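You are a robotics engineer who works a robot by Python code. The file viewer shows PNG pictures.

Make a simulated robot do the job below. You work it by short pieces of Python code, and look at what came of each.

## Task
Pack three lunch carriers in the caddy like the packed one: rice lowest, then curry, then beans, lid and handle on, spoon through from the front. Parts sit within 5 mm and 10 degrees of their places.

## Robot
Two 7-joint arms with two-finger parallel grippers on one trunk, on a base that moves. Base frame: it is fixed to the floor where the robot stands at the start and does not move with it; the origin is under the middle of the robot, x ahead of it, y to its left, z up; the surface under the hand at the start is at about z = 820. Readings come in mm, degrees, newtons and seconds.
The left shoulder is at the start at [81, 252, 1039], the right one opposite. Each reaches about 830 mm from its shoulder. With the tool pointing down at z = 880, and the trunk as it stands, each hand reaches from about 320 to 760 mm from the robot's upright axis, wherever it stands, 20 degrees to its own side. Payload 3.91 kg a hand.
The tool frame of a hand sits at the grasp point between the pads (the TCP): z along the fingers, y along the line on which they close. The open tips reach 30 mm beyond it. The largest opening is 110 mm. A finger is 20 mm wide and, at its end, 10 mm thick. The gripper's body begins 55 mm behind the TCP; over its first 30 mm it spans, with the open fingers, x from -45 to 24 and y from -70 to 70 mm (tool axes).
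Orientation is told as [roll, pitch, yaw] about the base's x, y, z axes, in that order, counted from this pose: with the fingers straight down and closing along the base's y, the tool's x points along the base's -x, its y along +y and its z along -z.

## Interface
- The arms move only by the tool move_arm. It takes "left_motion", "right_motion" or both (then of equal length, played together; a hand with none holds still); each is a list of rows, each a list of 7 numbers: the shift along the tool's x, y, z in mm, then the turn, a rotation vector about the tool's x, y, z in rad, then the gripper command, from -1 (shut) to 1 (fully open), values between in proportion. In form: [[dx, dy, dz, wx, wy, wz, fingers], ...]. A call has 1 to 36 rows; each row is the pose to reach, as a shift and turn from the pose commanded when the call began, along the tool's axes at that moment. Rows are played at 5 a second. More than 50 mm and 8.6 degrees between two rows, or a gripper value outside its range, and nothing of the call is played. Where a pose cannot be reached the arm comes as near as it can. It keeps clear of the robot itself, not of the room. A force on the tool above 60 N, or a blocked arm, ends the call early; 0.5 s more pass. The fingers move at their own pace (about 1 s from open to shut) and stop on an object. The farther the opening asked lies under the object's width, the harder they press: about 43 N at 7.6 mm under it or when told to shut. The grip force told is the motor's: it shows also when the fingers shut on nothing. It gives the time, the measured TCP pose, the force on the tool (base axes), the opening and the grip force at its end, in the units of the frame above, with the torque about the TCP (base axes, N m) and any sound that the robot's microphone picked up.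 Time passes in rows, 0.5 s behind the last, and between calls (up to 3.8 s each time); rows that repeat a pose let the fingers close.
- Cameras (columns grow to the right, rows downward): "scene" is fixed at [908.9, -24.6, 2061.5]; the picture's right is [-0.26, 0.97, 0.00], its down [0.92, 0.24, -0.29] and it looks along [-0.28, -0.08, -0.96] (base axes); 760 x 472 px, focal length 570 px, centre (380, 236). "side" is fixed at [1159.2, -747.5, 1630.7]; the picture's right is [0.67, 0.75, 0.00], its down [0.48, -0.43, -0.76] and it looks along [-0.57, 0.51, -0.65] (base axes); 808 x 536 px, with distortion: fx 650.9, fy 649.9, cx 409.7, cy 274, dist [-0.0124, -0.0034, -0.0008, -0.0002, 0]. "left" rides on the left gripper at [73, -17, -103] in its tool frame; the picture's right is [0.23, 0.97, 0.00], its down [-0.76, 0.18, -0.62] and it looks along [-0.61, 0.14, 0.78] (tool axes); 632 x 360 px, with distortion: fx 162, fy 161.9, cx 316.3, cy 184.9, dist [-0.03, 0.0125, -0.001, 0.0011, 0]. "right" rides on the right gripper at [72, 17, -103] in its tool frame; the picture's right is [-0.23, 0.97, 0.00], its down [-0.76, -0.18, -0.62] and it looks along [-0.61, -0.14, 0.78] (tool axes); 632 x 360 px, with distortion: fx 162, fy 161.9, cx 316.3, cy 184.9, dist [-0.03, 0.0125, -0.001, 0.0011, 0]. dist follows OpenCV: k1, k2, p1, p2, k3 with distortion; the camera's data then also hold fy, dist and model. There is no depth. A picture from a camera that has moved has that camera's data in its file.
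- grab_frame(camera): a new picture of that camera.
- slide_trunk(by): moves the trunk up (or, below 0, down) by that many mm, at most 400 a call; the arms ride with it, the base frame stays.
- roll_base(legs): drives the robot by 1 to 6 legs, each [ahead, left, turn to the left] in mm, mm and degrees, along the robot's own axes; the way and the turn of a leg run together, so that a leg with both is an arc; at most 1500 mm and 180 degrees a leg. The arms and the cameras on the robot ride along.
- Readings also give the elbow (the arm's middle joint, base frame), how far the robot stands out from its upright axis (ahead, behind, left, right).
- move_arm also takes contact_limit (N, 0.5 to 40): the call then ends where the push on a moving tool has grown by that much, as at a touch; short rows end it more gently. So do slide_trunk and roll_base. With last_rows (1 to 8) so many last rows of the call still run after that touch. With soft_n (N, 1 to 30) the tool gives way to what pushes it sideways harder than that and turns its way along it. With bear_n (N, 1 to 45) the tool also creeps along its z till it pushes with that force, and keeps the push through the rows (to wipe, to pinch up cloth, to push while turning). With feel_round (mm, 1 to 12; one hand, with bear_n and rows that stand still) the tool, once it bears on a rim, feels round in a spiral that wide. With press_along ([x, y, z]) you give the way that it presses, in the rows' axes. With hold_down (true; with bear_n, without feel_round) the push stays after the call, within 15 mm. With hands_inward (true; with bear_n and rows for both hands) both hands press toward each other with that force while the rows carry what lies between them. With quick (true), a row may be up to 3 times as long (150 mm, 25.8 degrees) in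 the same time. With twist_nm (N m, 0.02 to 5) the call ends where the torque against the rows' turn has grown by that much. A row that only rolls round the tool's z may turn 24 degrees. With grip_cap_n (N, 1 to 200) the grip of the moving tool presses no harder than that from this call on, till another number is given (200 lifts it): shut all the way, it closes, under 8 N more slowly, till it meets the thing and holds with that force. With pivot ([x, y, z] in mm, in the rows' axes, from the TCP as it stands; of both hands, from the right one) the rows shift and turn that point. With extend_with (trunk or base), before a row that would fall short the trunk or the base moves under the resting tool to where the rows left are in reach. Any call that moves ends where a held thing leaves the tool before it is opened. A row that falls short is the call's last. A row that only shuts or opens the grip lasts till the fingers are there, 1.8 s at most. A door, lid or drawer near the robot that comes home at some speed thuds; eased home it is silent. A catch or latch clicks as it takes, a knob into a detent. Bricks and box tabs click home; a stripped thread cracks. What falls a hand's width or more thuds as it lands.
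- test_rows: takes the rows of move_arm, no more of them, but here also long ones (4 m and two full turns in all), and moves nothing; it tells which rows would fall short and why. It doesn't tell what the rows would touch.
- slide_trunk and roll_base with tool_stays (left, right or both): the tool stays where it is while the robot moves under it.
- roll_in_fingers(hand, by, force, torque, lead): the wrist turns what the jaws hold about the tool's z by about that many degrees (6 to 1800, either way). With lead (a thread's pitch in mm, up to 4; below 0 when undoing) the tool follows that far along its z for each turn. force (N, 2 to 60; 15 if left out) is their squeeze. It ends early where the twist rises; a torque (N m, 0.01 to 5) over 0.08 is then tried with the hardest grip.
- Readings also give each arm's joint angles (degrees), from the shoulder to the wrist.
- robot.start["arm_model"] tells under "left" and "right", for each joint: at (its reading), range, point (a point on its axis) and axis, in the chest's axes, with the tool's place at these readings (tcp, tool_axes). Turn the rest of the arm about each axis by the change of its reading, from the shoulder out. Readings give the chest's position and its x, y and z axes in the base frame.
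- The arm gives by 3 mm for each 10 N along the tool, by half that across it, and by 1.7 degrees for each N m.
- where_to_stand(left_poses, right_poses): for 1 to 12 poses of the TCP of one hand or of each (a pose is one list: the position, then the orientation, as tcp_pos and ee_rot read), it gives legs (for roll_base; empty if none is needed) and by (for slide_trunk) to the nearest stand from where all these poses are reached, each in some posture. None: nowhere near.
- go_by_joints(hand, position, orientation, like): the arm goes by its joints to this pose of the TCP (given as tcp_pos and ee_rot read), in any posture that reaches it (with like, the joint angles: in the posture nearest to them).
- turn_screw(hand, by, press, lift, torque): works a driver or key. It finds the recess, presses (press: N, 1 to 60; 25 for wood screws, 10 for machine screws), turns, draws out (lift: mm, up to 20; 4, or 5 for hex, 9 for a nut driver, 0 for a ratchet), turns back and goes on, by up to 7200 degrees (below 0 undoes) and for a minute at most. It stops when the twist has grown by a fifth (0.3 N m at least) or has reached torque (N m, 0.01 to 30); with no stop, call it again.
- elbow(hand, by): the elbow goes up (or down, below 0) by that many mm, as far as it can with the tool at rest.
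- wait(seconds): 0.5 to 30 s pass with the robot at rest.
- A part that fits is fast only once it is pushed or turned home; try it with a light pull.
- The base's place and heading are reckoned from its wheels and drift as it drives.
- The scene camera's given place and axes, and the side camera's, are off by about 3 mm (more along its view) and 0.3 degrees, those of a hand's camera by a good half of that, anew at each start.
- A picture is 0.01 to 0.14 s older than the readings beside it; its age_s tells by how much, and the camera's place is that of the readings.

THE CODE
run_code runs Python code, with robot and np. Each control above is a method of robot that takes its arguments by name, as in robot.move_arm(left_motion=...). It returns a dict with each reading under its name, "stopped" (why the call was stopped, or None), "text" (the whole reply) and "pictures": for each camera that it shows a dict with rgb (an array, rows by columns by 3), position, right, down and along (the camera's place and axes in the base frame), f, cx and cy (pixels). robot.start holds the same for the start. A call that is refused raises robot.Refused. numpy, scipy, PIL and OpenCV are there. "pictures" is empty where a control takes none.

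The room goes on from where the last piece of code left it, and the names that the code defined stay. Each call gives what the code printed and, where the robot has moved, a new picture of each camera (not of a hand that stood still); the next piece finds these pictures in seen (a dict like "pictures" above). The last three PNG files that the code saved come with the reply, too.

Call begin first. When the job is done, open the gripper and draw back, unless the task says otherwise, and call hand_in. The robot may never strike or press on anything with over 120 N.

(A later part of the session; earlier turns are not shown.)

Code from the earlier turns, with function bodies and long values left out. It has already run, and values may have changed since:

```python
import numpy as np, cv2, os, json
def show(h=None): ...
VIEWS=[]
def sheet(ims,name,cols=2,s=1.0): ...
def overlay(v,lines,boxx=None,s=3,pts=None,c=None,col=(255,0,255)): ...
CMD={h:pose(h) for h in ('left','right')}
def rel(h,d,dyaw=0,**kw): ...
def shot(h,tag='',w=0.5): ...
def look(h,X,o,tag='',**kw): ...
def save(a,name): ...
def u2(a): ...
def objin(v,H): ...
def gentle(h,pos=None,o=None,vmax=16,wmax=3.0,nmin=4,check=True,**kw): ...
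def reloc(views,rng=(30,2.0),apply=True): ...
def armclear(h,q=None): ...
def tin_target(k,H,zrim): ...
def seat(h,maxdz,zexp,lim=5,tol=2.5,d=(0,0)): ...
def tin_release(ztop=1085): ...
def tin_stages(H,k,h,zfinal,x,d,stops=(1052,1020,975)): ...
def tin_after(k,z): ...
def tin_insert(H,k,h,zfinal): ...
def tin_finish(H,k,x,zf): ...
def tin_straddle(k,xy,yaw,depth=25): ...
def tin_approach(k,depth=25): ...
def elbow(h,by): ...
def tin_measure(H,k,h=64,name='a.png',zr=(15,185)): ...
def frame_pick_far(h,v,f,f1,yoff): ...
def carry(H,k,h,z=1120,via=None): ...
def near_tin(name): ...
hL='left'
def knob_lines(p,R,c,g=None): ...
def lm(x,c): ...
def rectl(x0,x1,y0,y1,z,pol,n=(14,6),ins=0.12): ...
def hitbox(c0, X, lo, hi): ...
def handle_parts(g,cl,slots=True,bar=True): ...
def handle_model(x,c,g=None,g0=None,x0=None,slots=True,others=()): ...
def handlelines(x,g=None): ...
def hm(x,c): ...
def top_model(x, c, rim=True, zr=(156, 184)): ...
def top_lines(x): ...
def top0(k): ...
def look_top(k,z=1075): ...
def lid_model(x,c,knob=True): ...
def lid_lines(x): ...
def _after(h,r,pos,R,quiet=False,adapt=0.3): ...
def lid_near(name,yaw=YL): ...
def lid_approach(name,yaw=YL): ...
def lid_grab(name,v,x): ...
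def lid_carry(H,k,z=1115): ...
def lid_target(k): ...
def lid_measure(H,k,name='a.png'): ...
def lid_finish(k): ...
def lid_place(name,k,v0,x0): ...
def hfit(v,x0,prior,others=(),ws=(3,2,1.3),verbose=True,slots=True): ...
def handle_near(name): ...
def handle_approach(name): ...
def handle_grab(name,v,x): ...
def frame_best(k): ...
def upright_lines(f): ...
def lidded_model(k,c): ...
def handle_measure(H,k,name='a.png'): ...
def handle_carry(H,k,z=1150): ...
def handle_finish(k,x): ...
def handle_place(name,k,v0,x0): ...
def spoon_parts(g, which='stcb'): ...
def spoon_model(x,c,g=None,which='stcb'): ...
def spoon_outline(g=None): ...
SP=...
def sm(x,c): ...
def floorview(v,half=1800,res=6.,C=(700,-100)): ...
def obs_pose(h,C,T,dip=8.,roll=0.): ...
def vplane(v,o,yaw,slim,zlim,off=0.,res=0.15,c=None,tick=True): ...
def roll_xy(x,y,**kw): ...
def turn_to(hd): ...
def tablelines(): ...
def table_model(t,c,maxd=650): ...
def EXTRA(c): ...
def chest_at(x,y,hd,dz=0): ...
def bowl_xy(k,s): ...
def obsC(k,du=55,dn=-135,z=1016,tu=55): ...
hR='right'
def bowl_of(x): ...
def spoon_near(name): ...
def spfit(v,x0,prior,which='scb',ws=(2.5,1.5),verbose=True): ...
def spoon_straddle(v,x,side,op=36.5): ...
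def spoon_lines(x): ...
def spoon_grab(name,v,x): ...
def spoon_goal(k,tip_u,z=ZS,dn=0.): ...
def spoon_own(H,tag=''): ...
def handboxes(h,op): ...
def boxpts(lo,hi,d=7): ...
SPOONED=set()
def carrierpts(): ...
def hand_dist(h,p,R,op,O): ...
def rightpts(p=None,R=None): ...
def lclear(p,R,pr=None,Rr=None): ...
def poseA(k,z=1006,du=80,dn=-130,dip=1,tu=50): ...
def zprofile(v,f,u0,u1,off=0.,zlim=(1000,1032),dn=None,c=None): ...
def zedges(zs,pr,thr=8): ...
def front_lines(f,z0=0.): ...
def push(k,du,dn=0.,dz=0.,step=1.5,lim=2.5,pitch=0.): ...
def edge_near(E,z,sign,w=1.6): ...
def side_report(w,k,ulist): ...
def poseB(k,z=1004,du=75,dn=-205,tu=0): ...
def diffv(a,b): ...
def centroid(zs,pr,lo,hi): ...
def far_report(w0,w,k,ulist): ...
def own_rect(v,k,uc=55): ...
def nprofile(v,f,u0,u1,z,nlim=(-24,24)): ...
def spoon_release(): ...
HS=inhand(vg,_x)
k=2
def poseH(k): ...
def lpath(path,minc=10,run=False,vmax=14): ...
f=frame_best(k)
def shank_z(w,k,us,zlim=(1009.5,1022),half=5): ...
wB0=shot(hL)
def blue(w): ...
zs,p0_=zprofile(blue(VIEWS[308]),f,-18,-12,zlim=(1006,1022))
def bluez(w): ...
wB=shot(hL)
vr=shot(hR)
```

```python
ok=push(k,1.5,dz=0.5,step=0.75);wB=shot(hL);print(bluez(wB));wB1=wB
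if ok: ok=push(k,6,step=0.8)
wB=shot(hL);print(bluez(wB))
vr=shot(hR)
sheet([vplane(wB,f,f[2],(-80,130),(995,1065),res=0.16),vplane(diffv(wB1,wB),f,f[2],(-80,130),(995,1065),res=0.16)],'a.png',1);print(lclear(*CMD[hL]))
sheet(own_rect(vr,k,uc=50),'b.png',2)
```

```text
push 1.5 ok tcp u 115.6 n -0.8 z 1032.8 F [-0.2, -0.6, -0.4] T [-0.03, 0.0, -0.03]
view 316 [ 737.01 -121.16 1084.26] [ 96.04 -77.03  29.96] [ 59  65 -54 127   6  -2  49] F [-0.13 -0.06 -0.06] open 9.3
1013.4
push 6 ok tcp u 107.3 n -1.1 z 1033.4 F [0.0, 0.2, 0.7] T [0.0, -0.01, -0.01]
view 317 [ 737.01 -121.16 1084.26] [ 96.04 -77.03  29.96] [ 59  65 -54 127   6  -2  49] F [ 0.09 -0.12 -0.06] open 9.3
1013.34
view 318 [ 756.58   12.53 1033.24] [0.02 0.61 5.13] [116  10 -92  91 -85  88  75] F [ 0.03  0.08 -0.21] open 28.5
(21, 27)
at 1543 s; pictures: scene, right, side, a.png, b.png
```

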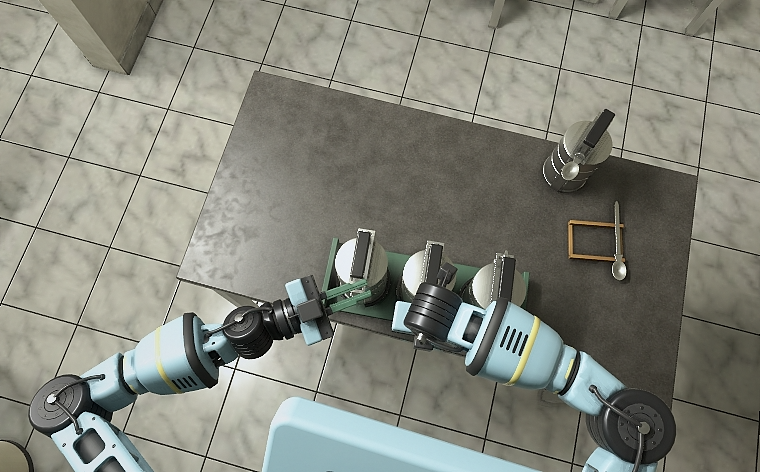

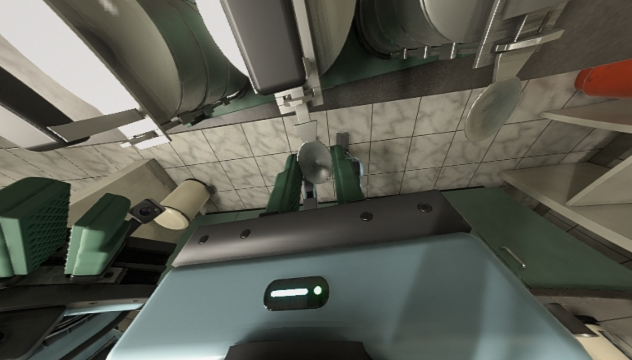

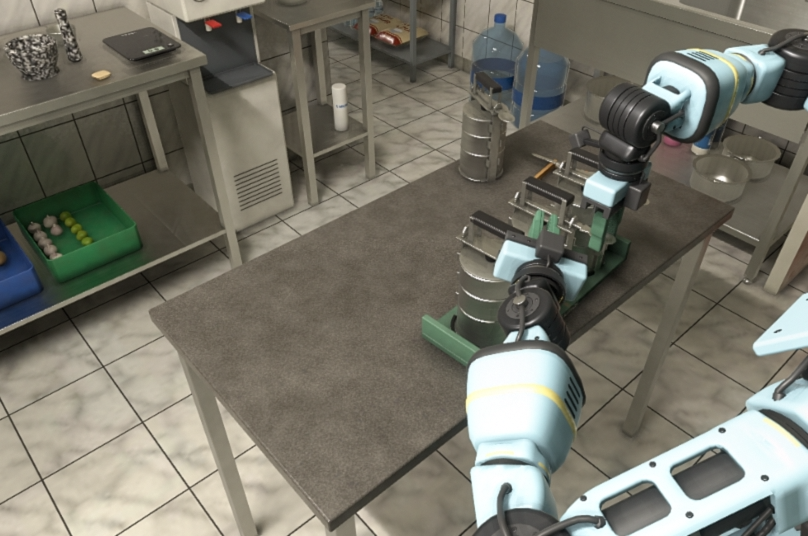

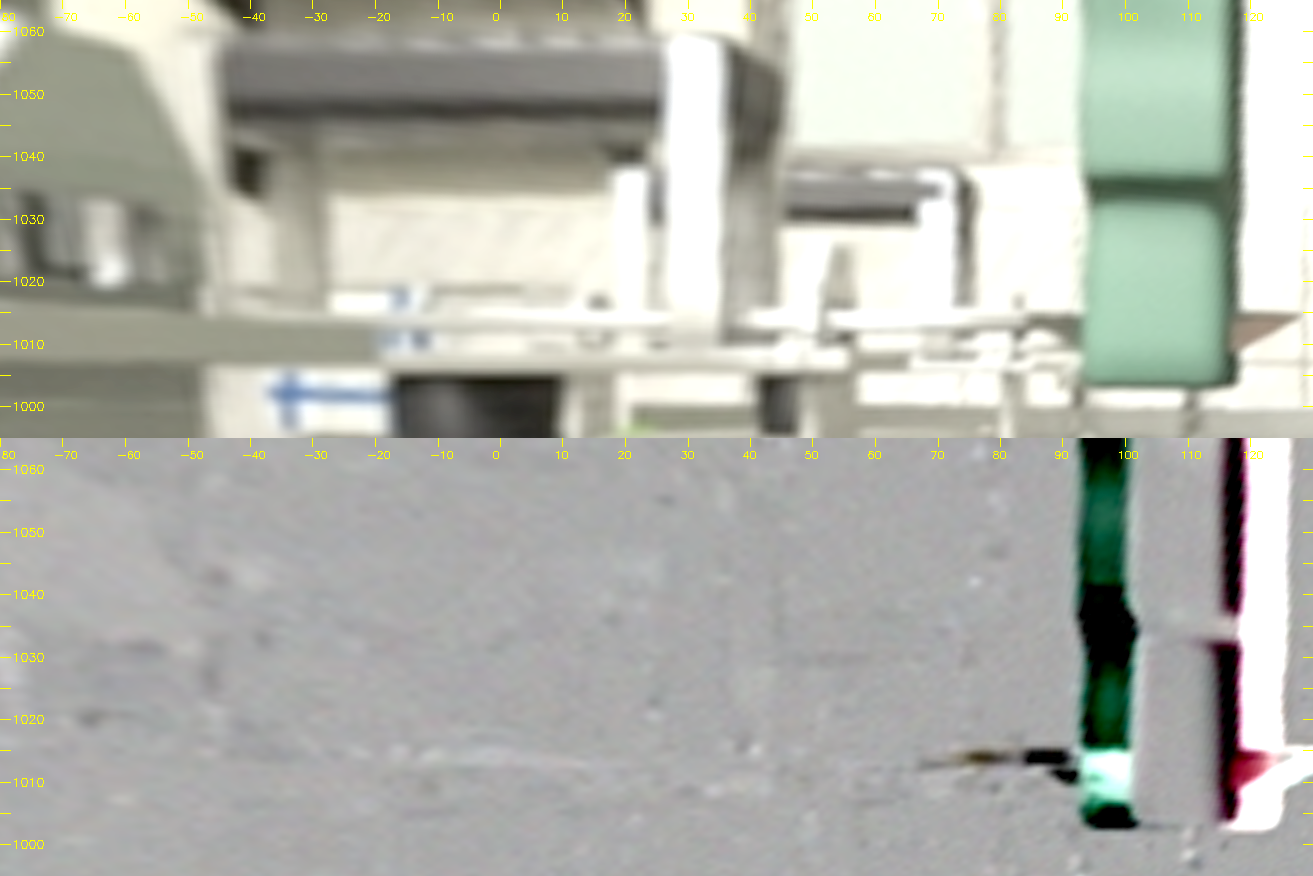

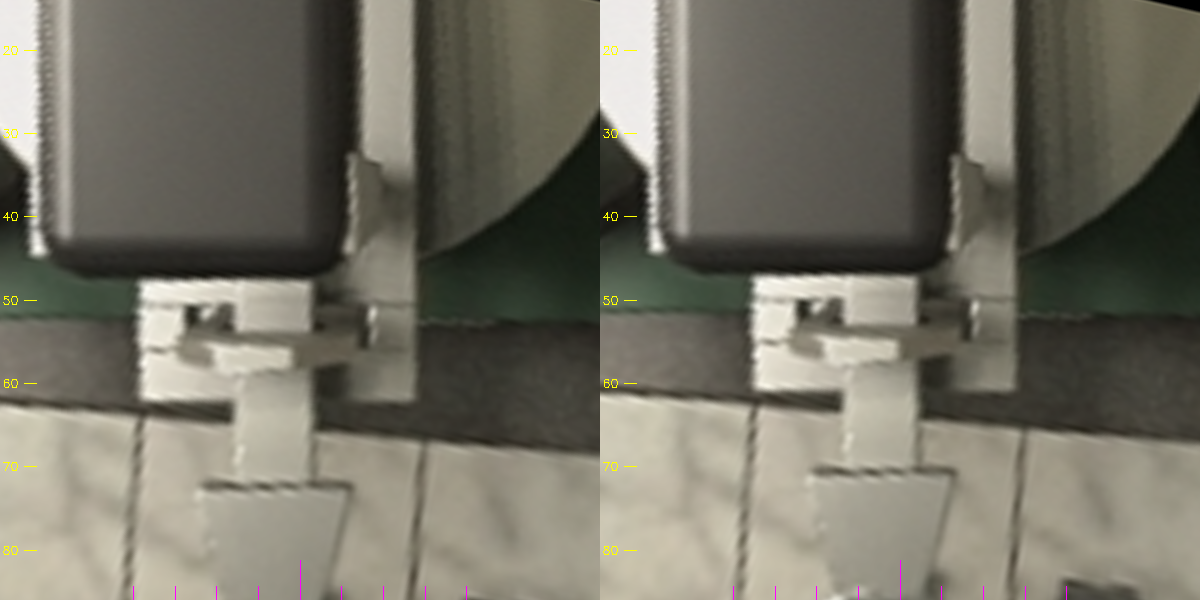

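```python
ok=push(k,10,dn=-0.4,step=1.2)
wB=shot(hL);print(bluez(wB))
vr=shot(hR)
sheet([vplane(wB,f,f[2],(-80,130),(995,1065),res=0.16),vplane(diffv(wB1,wB),f,f[2],(-80,130),(995,1065),res=0.16)],'a.png',1);print(lclear(*CMD[hL]))
sheet(own_rect(vr,k,uc=60),'b.png',2)
```

```text
push 10 ok tcp u 99.1 n -2.1 z 1033.2 F [-0.1, 0.4, -0.7] T [-0.01, 0.0, -0.02]
view 319 [ 737.01 -121.16 1084.26] [ 96.04 -77.03  29.96] [ 59  65 -54 127   6  -2  49] F [0.1  0.04 0.02] open 9.3
1014.28
view 320 [ 747.76   11.08 1033.18] [0.01 0.63 5.11] [116   9 -92  88 -85  88  74] F [-0.63 -0.19  0.04] open 28.5
(21, 27)
at 1546 s; pictures: scene, right, side, a.png, b.png
```

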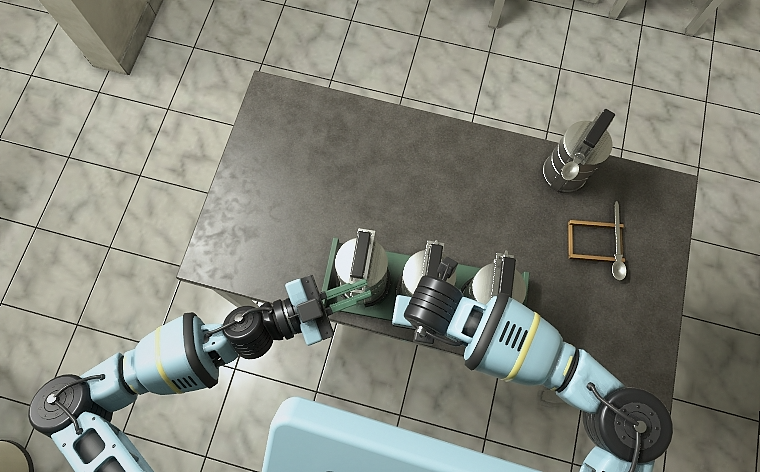

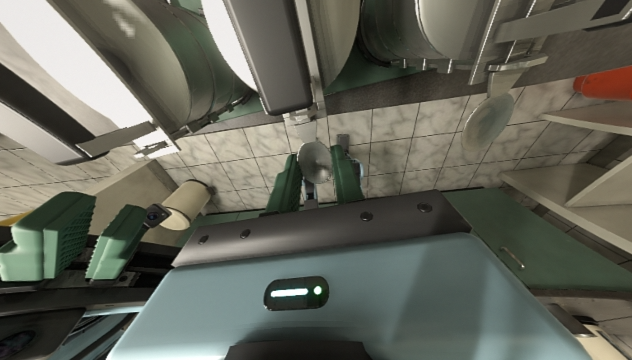

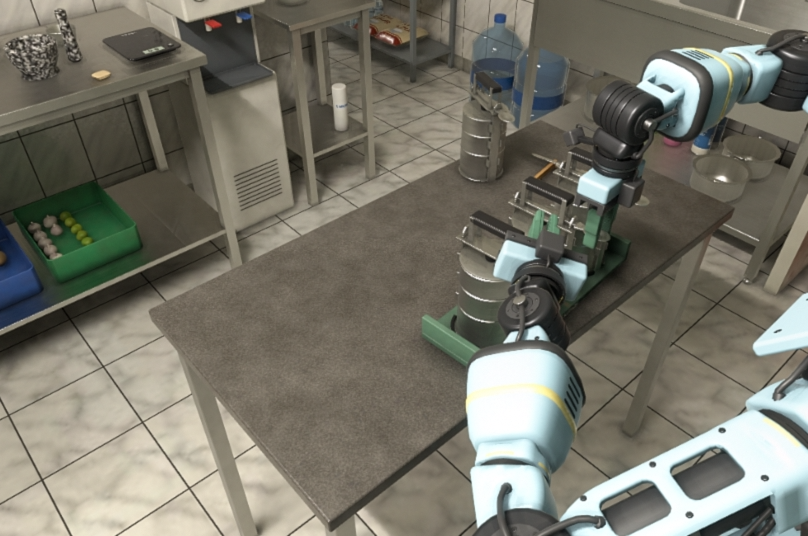

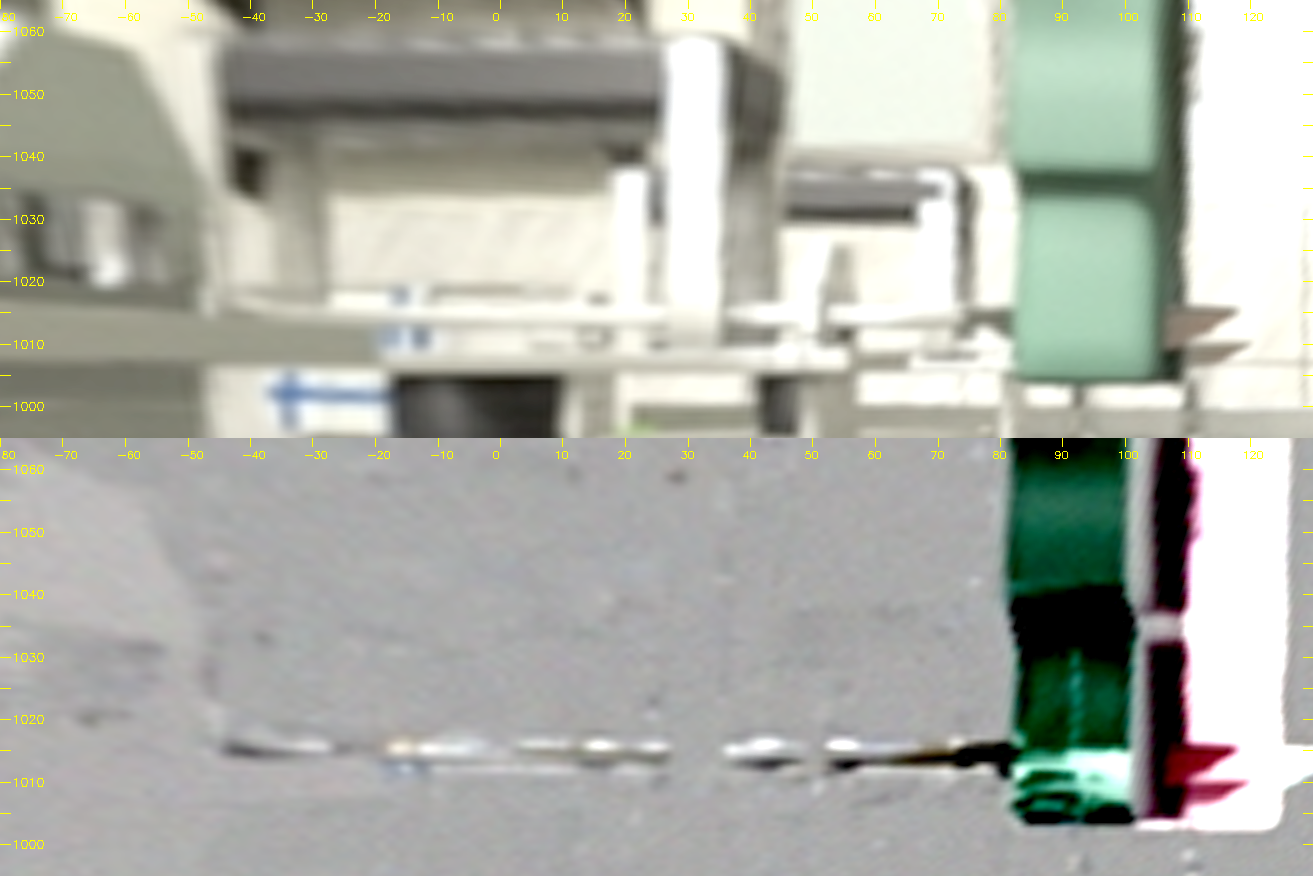

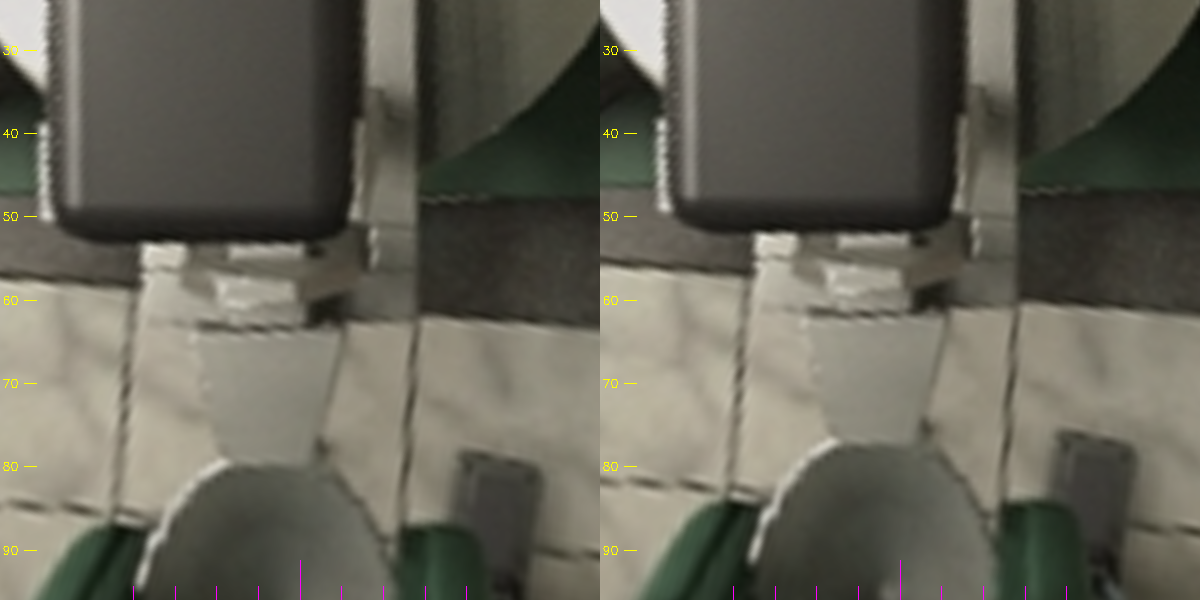

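```python
ok=push(k,5.1,dz=-0.7,dn=0.2,step=0.8)
wB=shot(hL);print(bluez(wB))
vr=shot(hR)
sheet([vplane(wB,f,f[2],(-80,130),(995,1065),res=0.16),vplane(diffv(wB1,wB),f,f[2],(-80,130),(995,1065),res=0.16)],'a.png',1);print(lclear(*CMD[hL]))
sheet(own_rect(vr,k,uc=60),'b.png',2)
x_=objin(vr,HS);print('collar u',(x_[:2]-f[:2])@u2(f[2]))
```

```text
push 5.1 ok tcp u 93.9 n -1.5 z 1031.3 F [-1.0, -0.6, -0.2] T [-0.04, -0.01, 0.0]
view 321 [ 737.01 -121.16 1084.26] [ 96.04 -77.03  29.96] [ 59  65 -54 127   6  -2  49] F [-0.34 -0.07 -0.11] open 9.3
1012.33
view 322 [ 742.66   11.04 1031.69] [0.06 0.59 5.14] [116   9 -93  87 -85  88  73] F [-0.21  0.07 -0.38] open 28.5
(21, 27)
collar u 57.63016523734432
at 1549 s; pictures: scene, right, side, a.png, b.png
```

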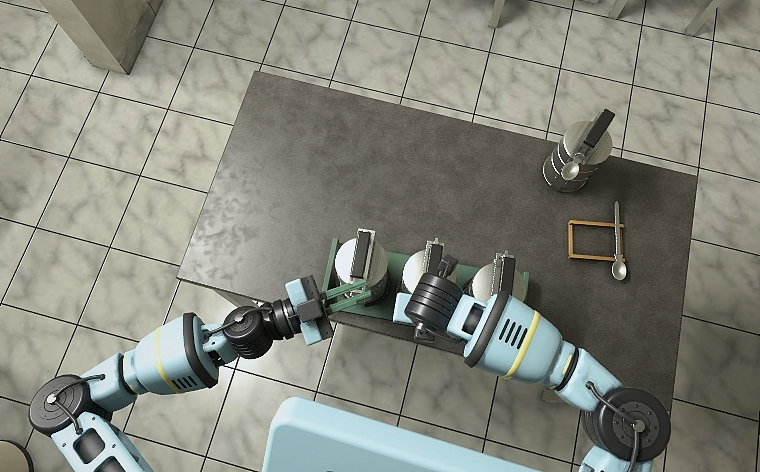

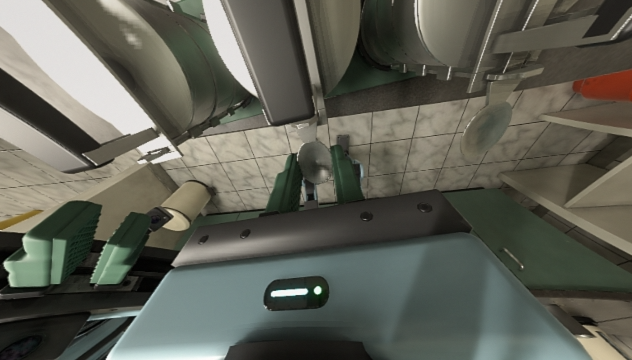

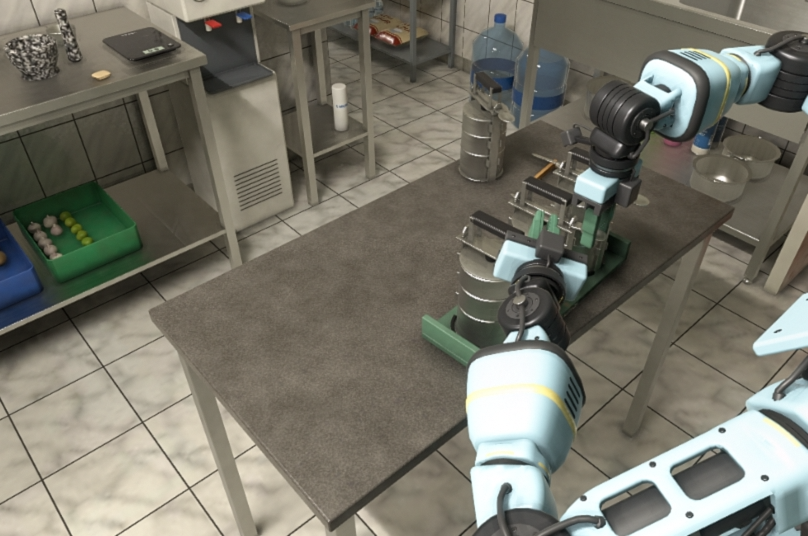

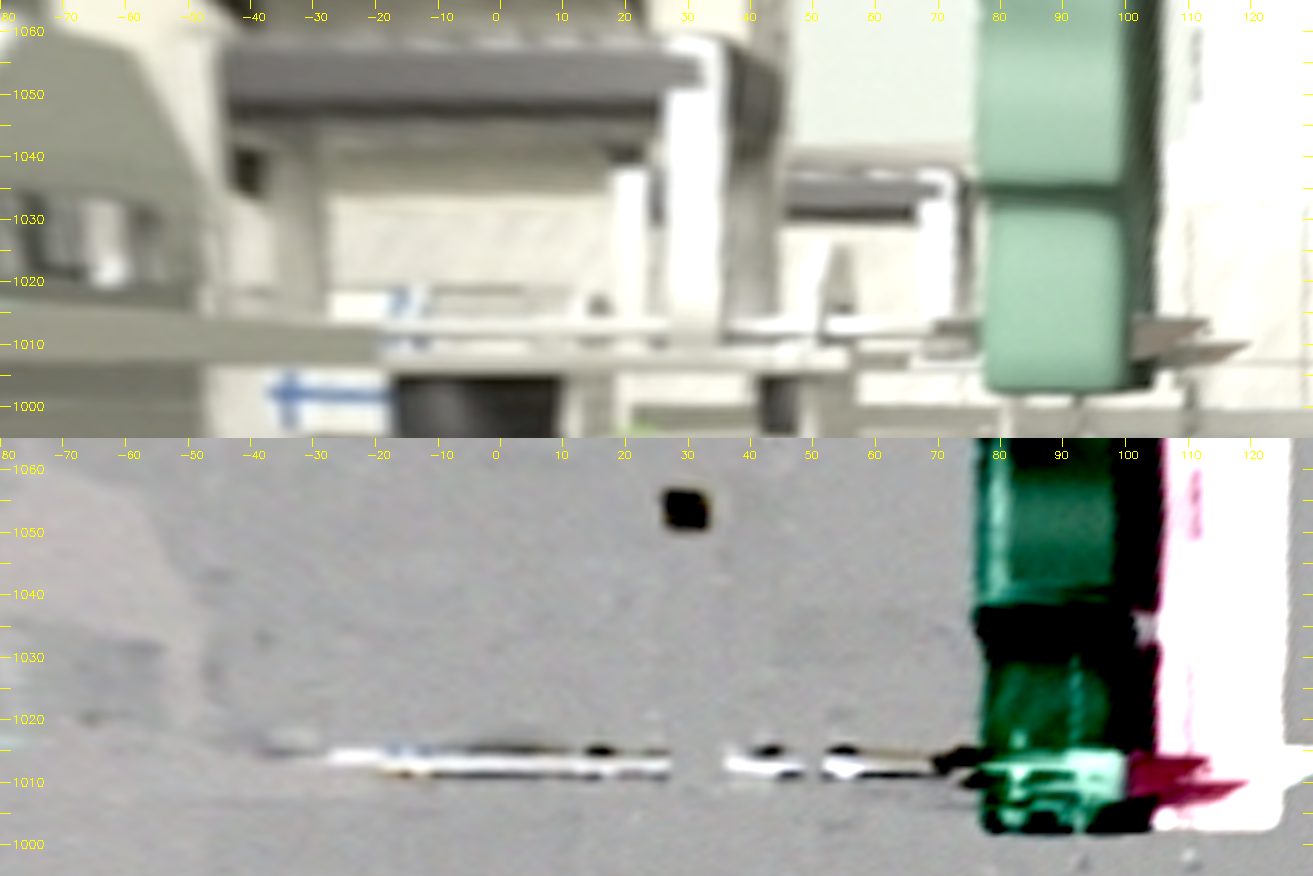

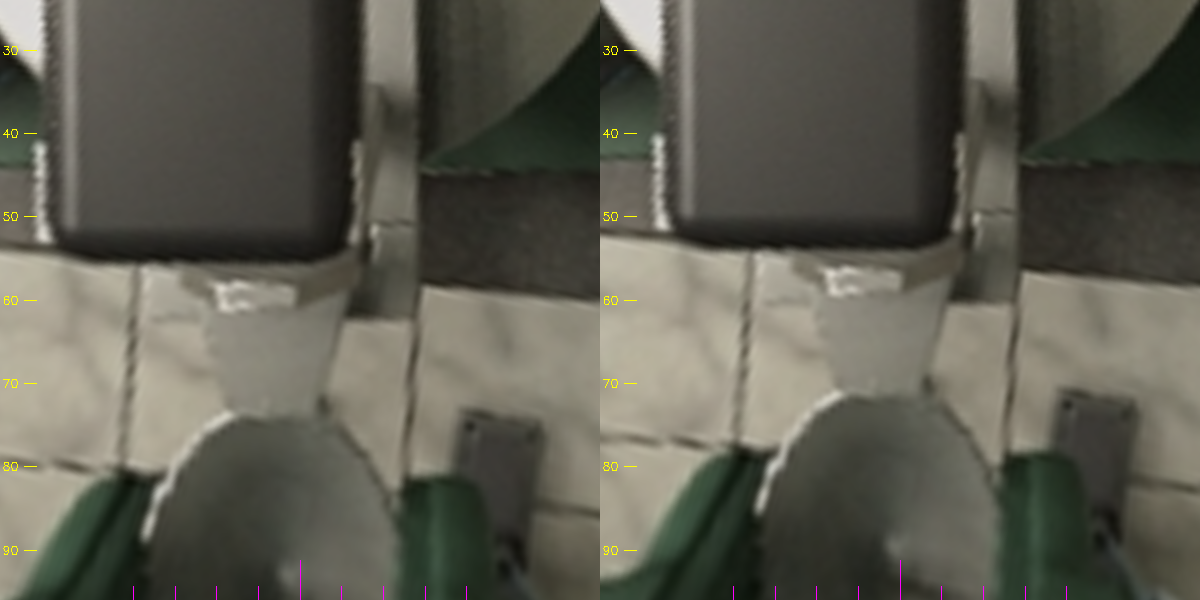

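```python
vr=spoon_release();SPOONED.add(k)
wB=shot(hL);print(bluez(wB))
sheet([vplane(wB,f,f[2],(-80,130),(995,1065),res=0.16),vplane(diffv(wB1,wB),f,f[2],(-80,130),(995,1065),res=0.16)],'a.png',1);print(lclear(*CMD[hL]))
sheet(own_rect(vr,k,uc=75),'b.png',2)
```

```text
view 323 [ 742.74   11.   1054.51] [0.04 0.6  5.11] [118   8 -91  87 -83  90  72] F [ 0.06  0.08 -0.14] open 43.6
view 324 [ 737.03 -121.16 1084.27] [ 96.04 -77.03  29.96] [ 59  65 -54 127   6  -2  49] F [0.36 0.09 0.46] open 9.3
1012.26
(21, 33)
at 1555 s; pictures: scene, right, side, a.png, b.png
```

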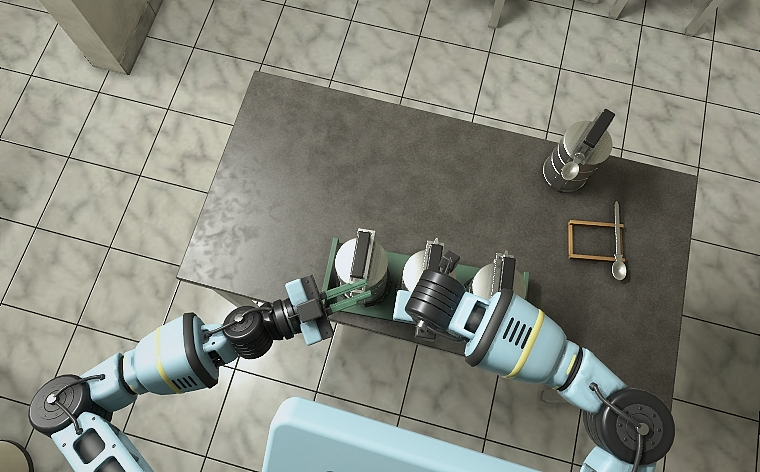

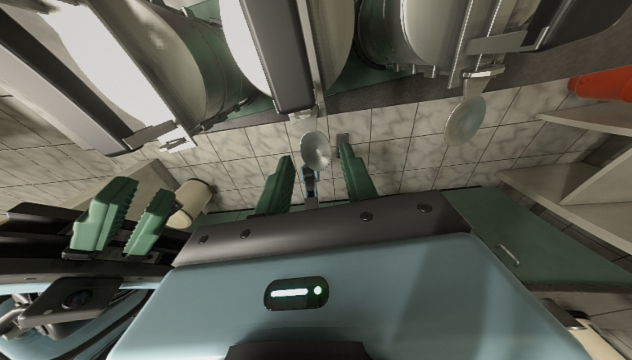

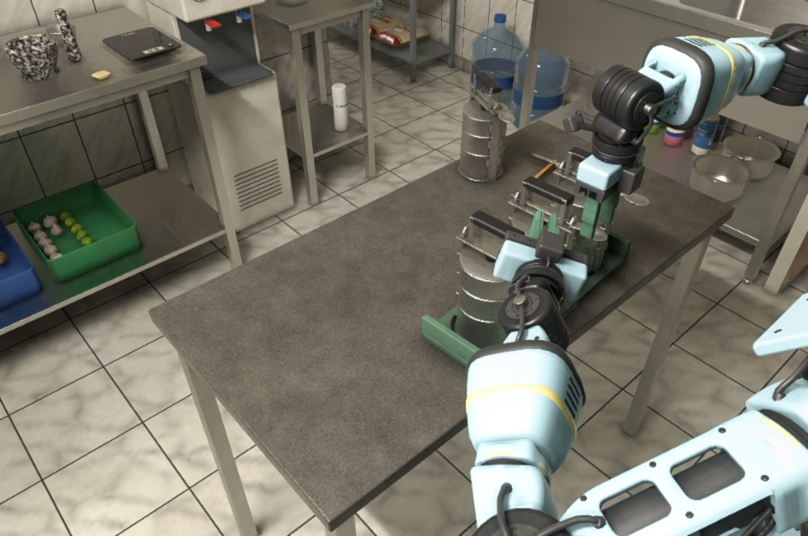

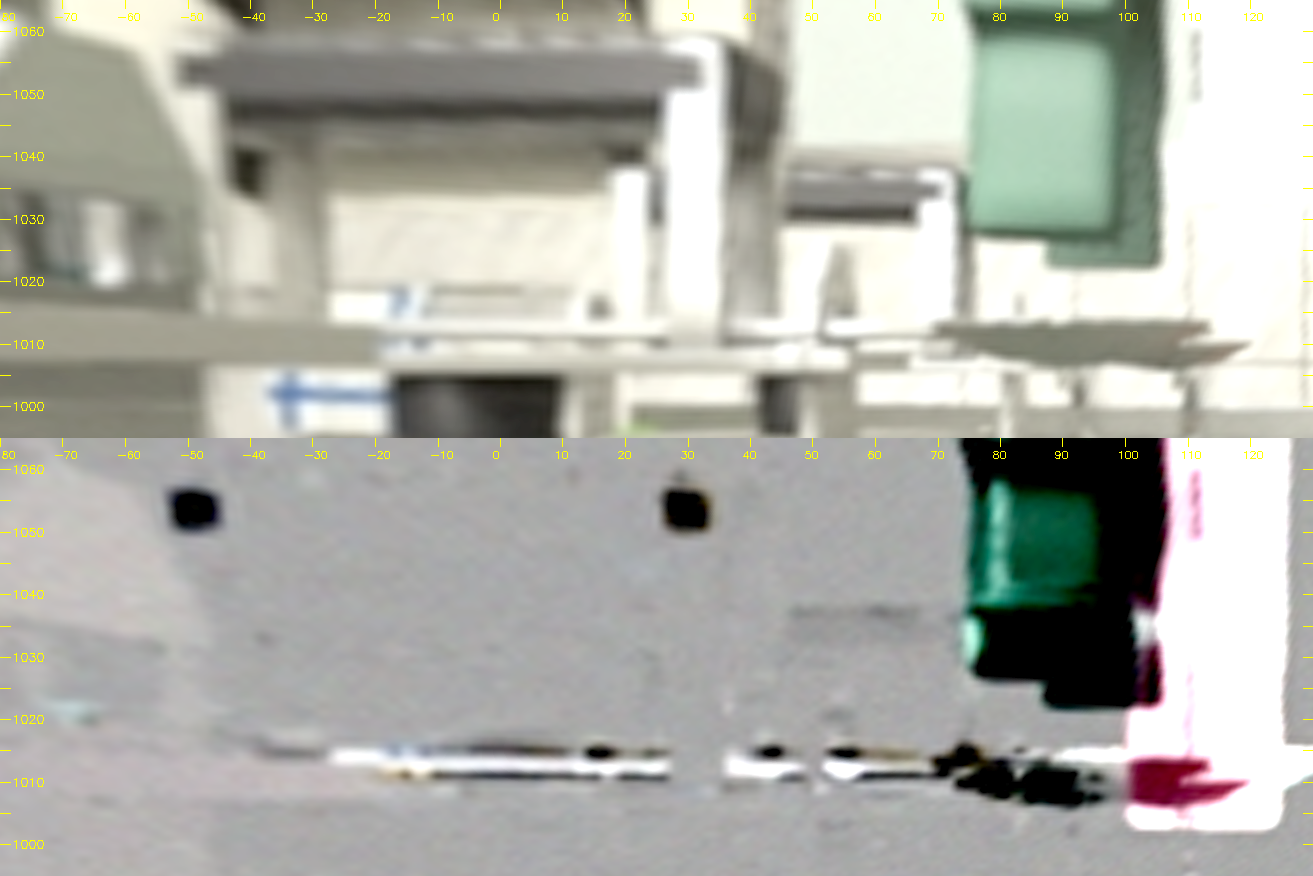

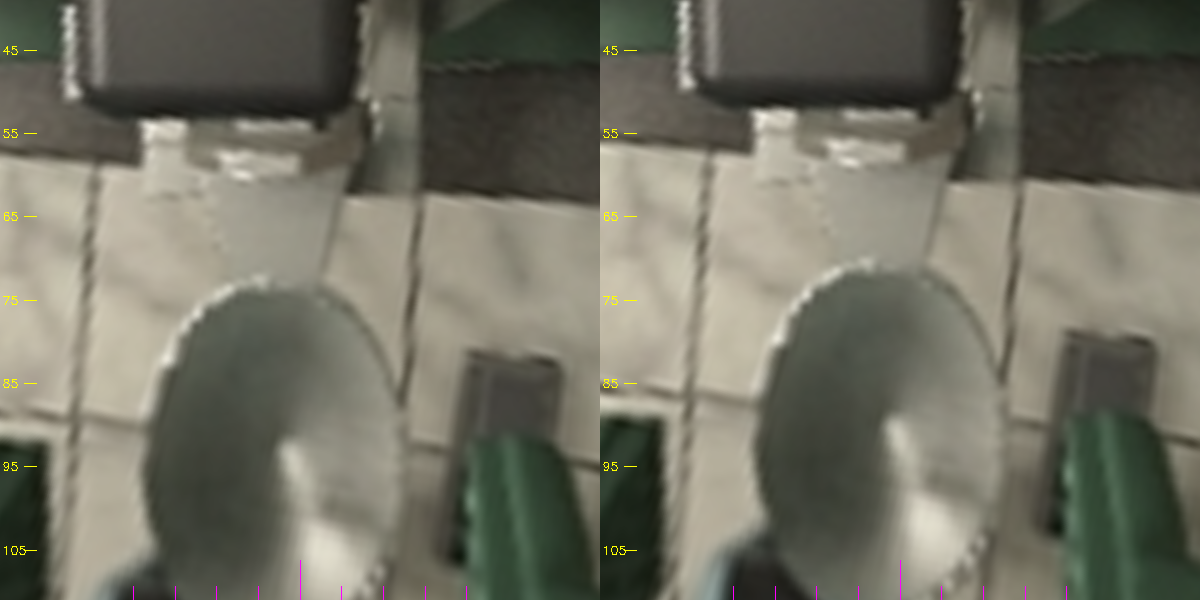

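```python
rel(hR,[0,0,82],step=12)
lpath([(CMD[hL][0]+[17,0,60],CMD[hL][1]),(CMD[hL][0]+[17,-5,116],CMD[hL][1])],run=True)
gentle(hR,[720,140,1140],vmax=25)
show();print(armclear(hL),armclear(hR),lclear(*CMD[hL]))
roll_xy(1135,190)
print(armclear(hL),armclear(hR),lclear(*CMD[hL]))
vr=look(hR,[600,330,1130],[0,0,10],step=25)
reloc([vr],rng=(12,1.5))
save(overlay(vr,tablelines(),None,2),'a.png')
```

```text
clear [[34, 50], [94, 32]]
left pos [ 754.09 -124.25 1198.5 ] rot [ 96. -77.  30.] F [ 0.2 -0.5 -0.3] T [-0.01, 0.0, -0.01] open 9.3 gf 0.1 q [94, 73, -72, 134, 26, -8, 49]
right pos [ 721.13  140.27 1140.9 ] rot [0.  0.6 5.1] F [-1.7 -0.4 -0.1] T [-0.02, 0.01, -0.03] open 43.6 gf 0.1 q [125, 26, -86, 92, -77, 99, 61]
212.23698485948222 204.64893245922343 (126, 163)
base [1137.6   186.79  179.5 ] stopped None out [595.0, 280.0, 632.0, 438.0]
111.51366448325444 265.30791979915784 (65, 164)
view 325 [ 601.41  328.99 1130.77] [-0.06 -0.12  9.83] [123  27 -87  83 -80 100  47] F [ 0.11  0.13 -0.12] open 43.6
coarse [4.34 2.56 0.5 ] 970 median 174
map seen at [ 2.77 -0.63  0.18]
ODO -0.38 [34.44 27.52  0.  ] base [1134.83  187.53  179.32]
at 1567 s; pictures: scene, right, left, side, a.png
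```

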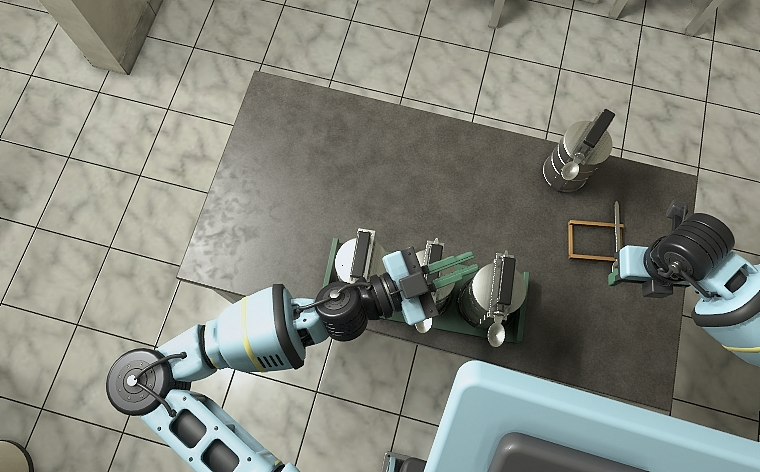

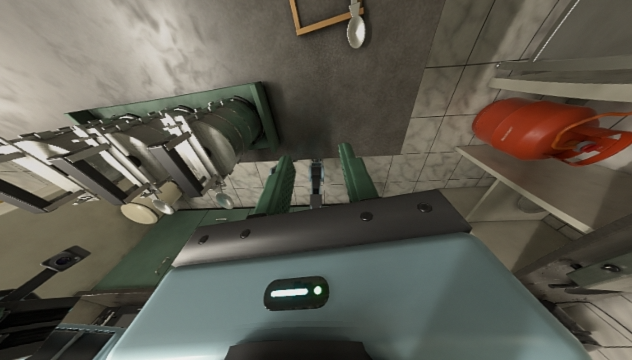

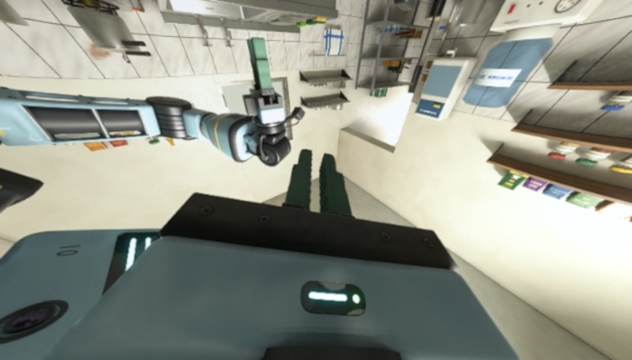

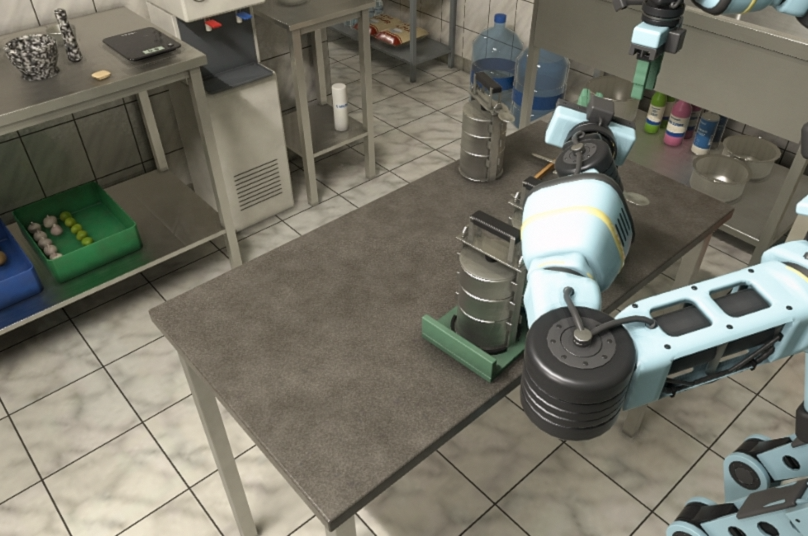

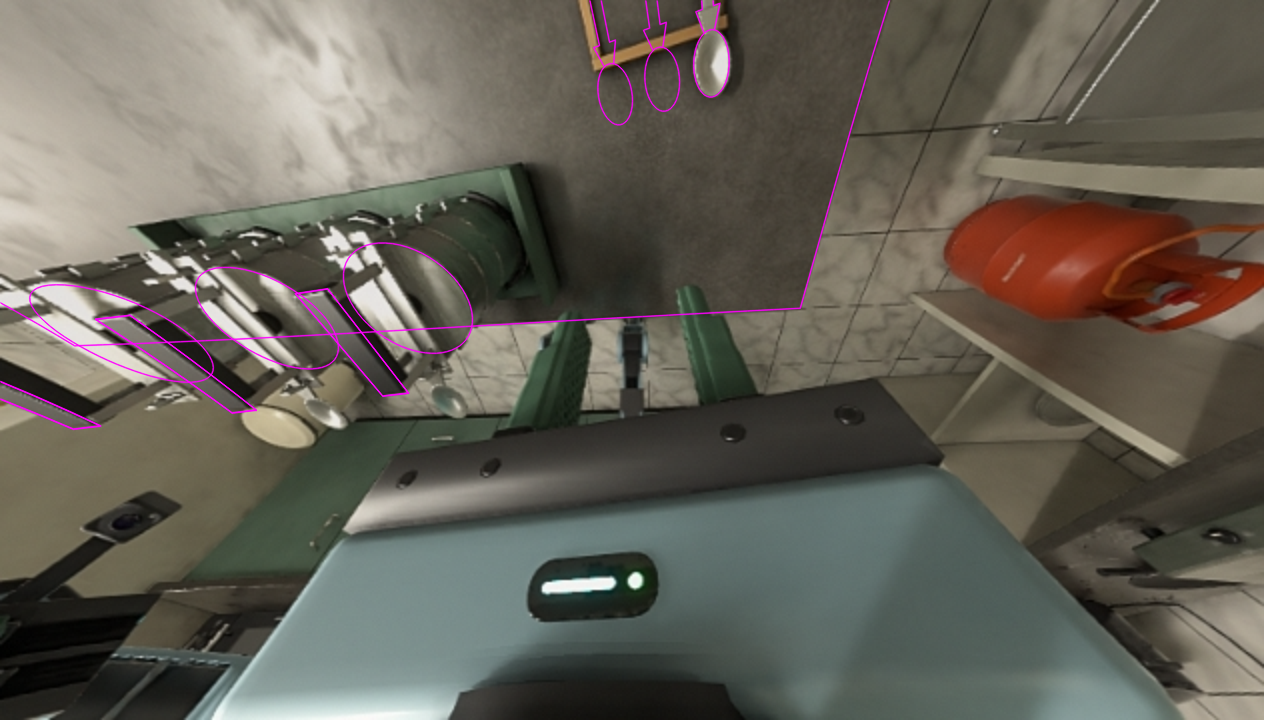

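```python
vt,xt=spoon_near('s3');print(xt);show(hR);print(armclear(hR))
assert np.linalg.norm(xt[:2]-np.array(SP['s3'][:2]))<5
vt,xt=spoon_straddle(vt,xt,0);show(hR)
```

```text
pred (168, np.float64(0.0), [99, 17, -96, 43, -91, 75, 16])
view 326 [492.02 408.   901.43] [-0.1  -0.05 10.14] [102  19 -93  48 -92  80  18] F [-0.31  0.02 -0.14] open 36.8
fit [ 2.04 -0.53 -0.2 ] sd [0.19 0.16 0.13] n 80 q 0.05
fit [457.65 402.25 836.34  -0.    -0.32   9.79] sd [0.22 0.1  0.29 0.2  0.19 0.13] n 80 q 0.04
[457.65 402.25 836.34  -0.    -0.32   9.79]
right pos [490.87 407.3  901.4 ] rot [-0.1   0.   10.12] F [-0.1 -0.8  0.2] T [-0.03, -0.02, 0.01] open 36.8 gf 0.1 q [102, 19, -93, 48, -92, 80, 18]
180.82133032005572
align by [  1.05   0.36 -27.43] [ 0.09  0.06 -0.35]
view 327 [491.02 408.77 872.85] [0.05 0.22 9.63] [ 99  18 -93  45 -93  78  18] F [-0.01 -0.04  0.05] open 36.5
fit [456.93 402.06 836.32   0.    -0.32   9.75] sd [0.2  0.1  0.28 0.2  0.19 0.13] n 68 q 0.03
bowl - tool 1.2093481685179588 -0.8383609356308366 yaw 0.11791939659714146
view 328 [492.63 407.84 871.67] [0.   0.14 9.63] [ 99  18 -93  46 -93  78  18] F [0.06 0.23 0.43] open 36.5
fit [456.89 401.86 836.32   0.    -0.32   9.74] sd [0.21 0.1  0.28 0.2  0.19 0.14] n 67 q 0.04
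bowl - tool -0.291549363525748 0.14744504413951576 yaw 0.11271427214243168
down 14.342904198131123 ok [491.69 409.8  856.6 ] F [ 0.  -0.2  0. ] T [-0.01, -0.02, 0.01]
view 329 [492.64 408.71 857.08] [-0.    0.21  9.61] [ 98  17 -93  44 -93  76  17] F [ 0.1  -0.22  0.16] open 36.5
fit [457.43 402.12 836.37   0.    -0.36   9.78] sd [0.21 0.1  0.28 0.2  0.19 0.14] n 61 q 0.05
bowl - tool 0.1276025670562142 -0.5069160111548979 -20.48635284542172 True
right pos [491.69 409.8  856.6 ] rot [-0.1   0.2   9.62] F [ 0.5  0.1 -0.3] T [-0.01, -0.02, -0.03] open 36.5 gf 0.0 q [98, 17, -93, 44, -93, 76, 17]
at 1581 s; pictures: scene, right, side, a.png
```

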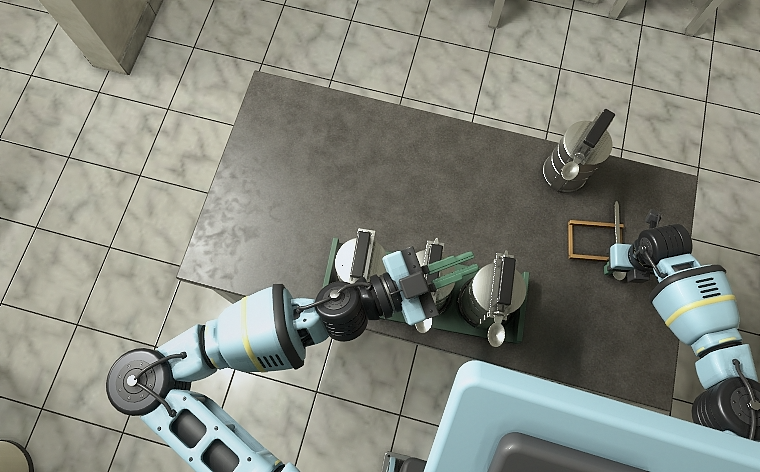

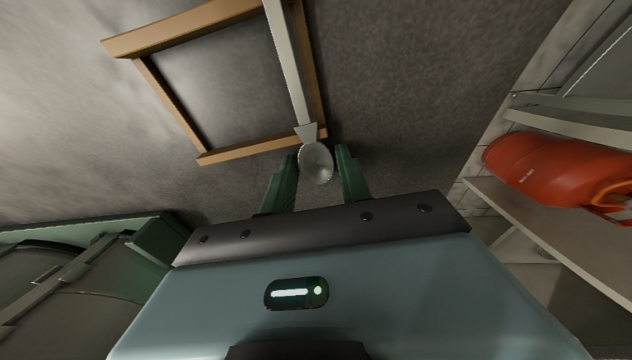

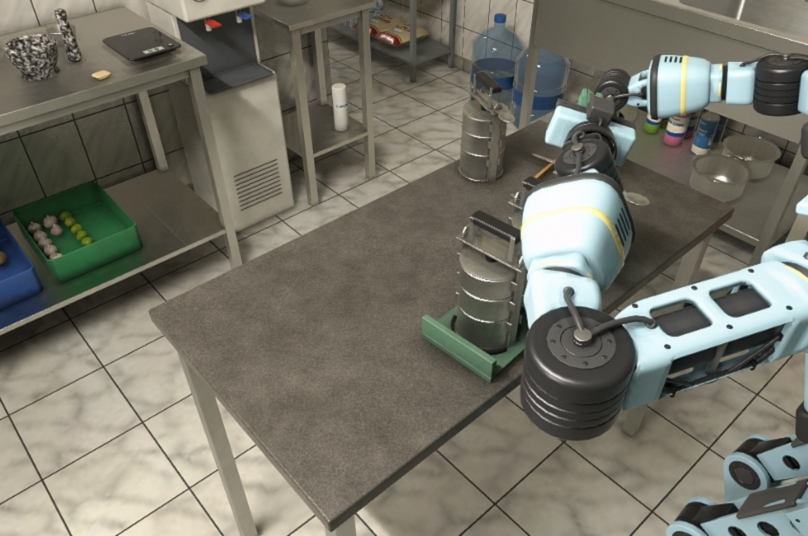

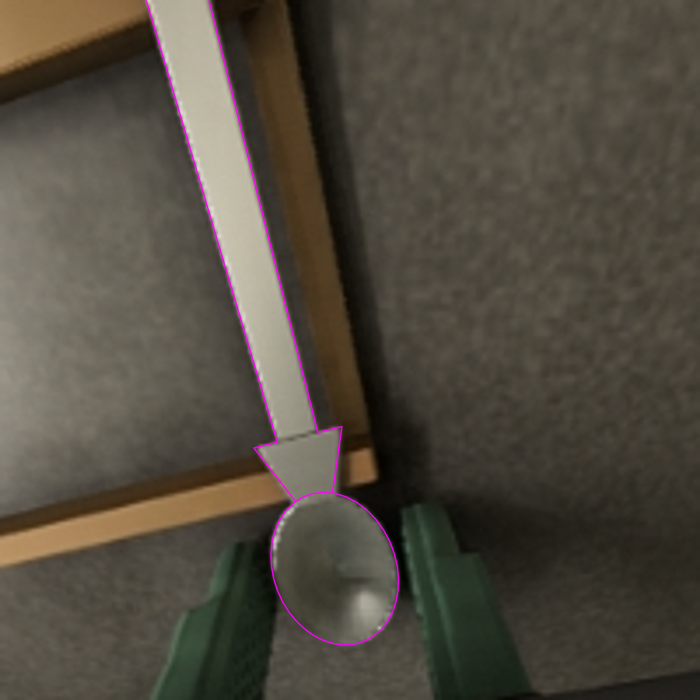

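```python
HS,vg=spoon_grab('s3',vt,xt)
```

```text
right pos [491.69 409.8  856.6 ] rot [0.   0.2  9.72] F [ 0.4 -0.2  0.5] T [0.02, 0.0, -0.04] open 29.7 gf 10.3 q [98, 17, -93, 44, -93, 76, 17]
right pos [491.69 409.8  856.6 ] rot [0.   0.2  9.72] F [ 0.2 -0.1 -0.3] T [0.03, -0.02, -0.01] open 28.3 gf 39.6 q [98, 17, -93, 44, -93, 76, 17]
view 330 [492.63 408.75 857.07] [0.05 0.21 9.61] [ 98  17 -93  44 -93  76  17] F [-0.1  -0.2  -0.01] open 28.3
fit [457.31 402.14 836.42   0.11  -0.45   9.75] sd [0.25 0.15 0.44 0.96 0.38 0.2 ] n 50 q 0.05
view 331 [493.7  407.69 869.01] [0.06 0.2  9.7 ] [ 99  18 -93  46 -93  77  18] F [-0.08  0.    0.14] open 28.3
fit [458.37 401.01 848.35   0.17  -0.53   9.82] sd [0.28 0.15 0.61 0.96 0.58 0.21] n 50 q 0.04
H [35.74 -0.61 20.84] [ 0.01 -0.57  0.17]
H [35.85 -0.63 20.78] [ 0.06 -0.65  0.14]
H [35.87 -0.66 20.79] [ 0.11 -0.73  0.11]
at 1586 s; pictures: scene, right, side, a.png
```

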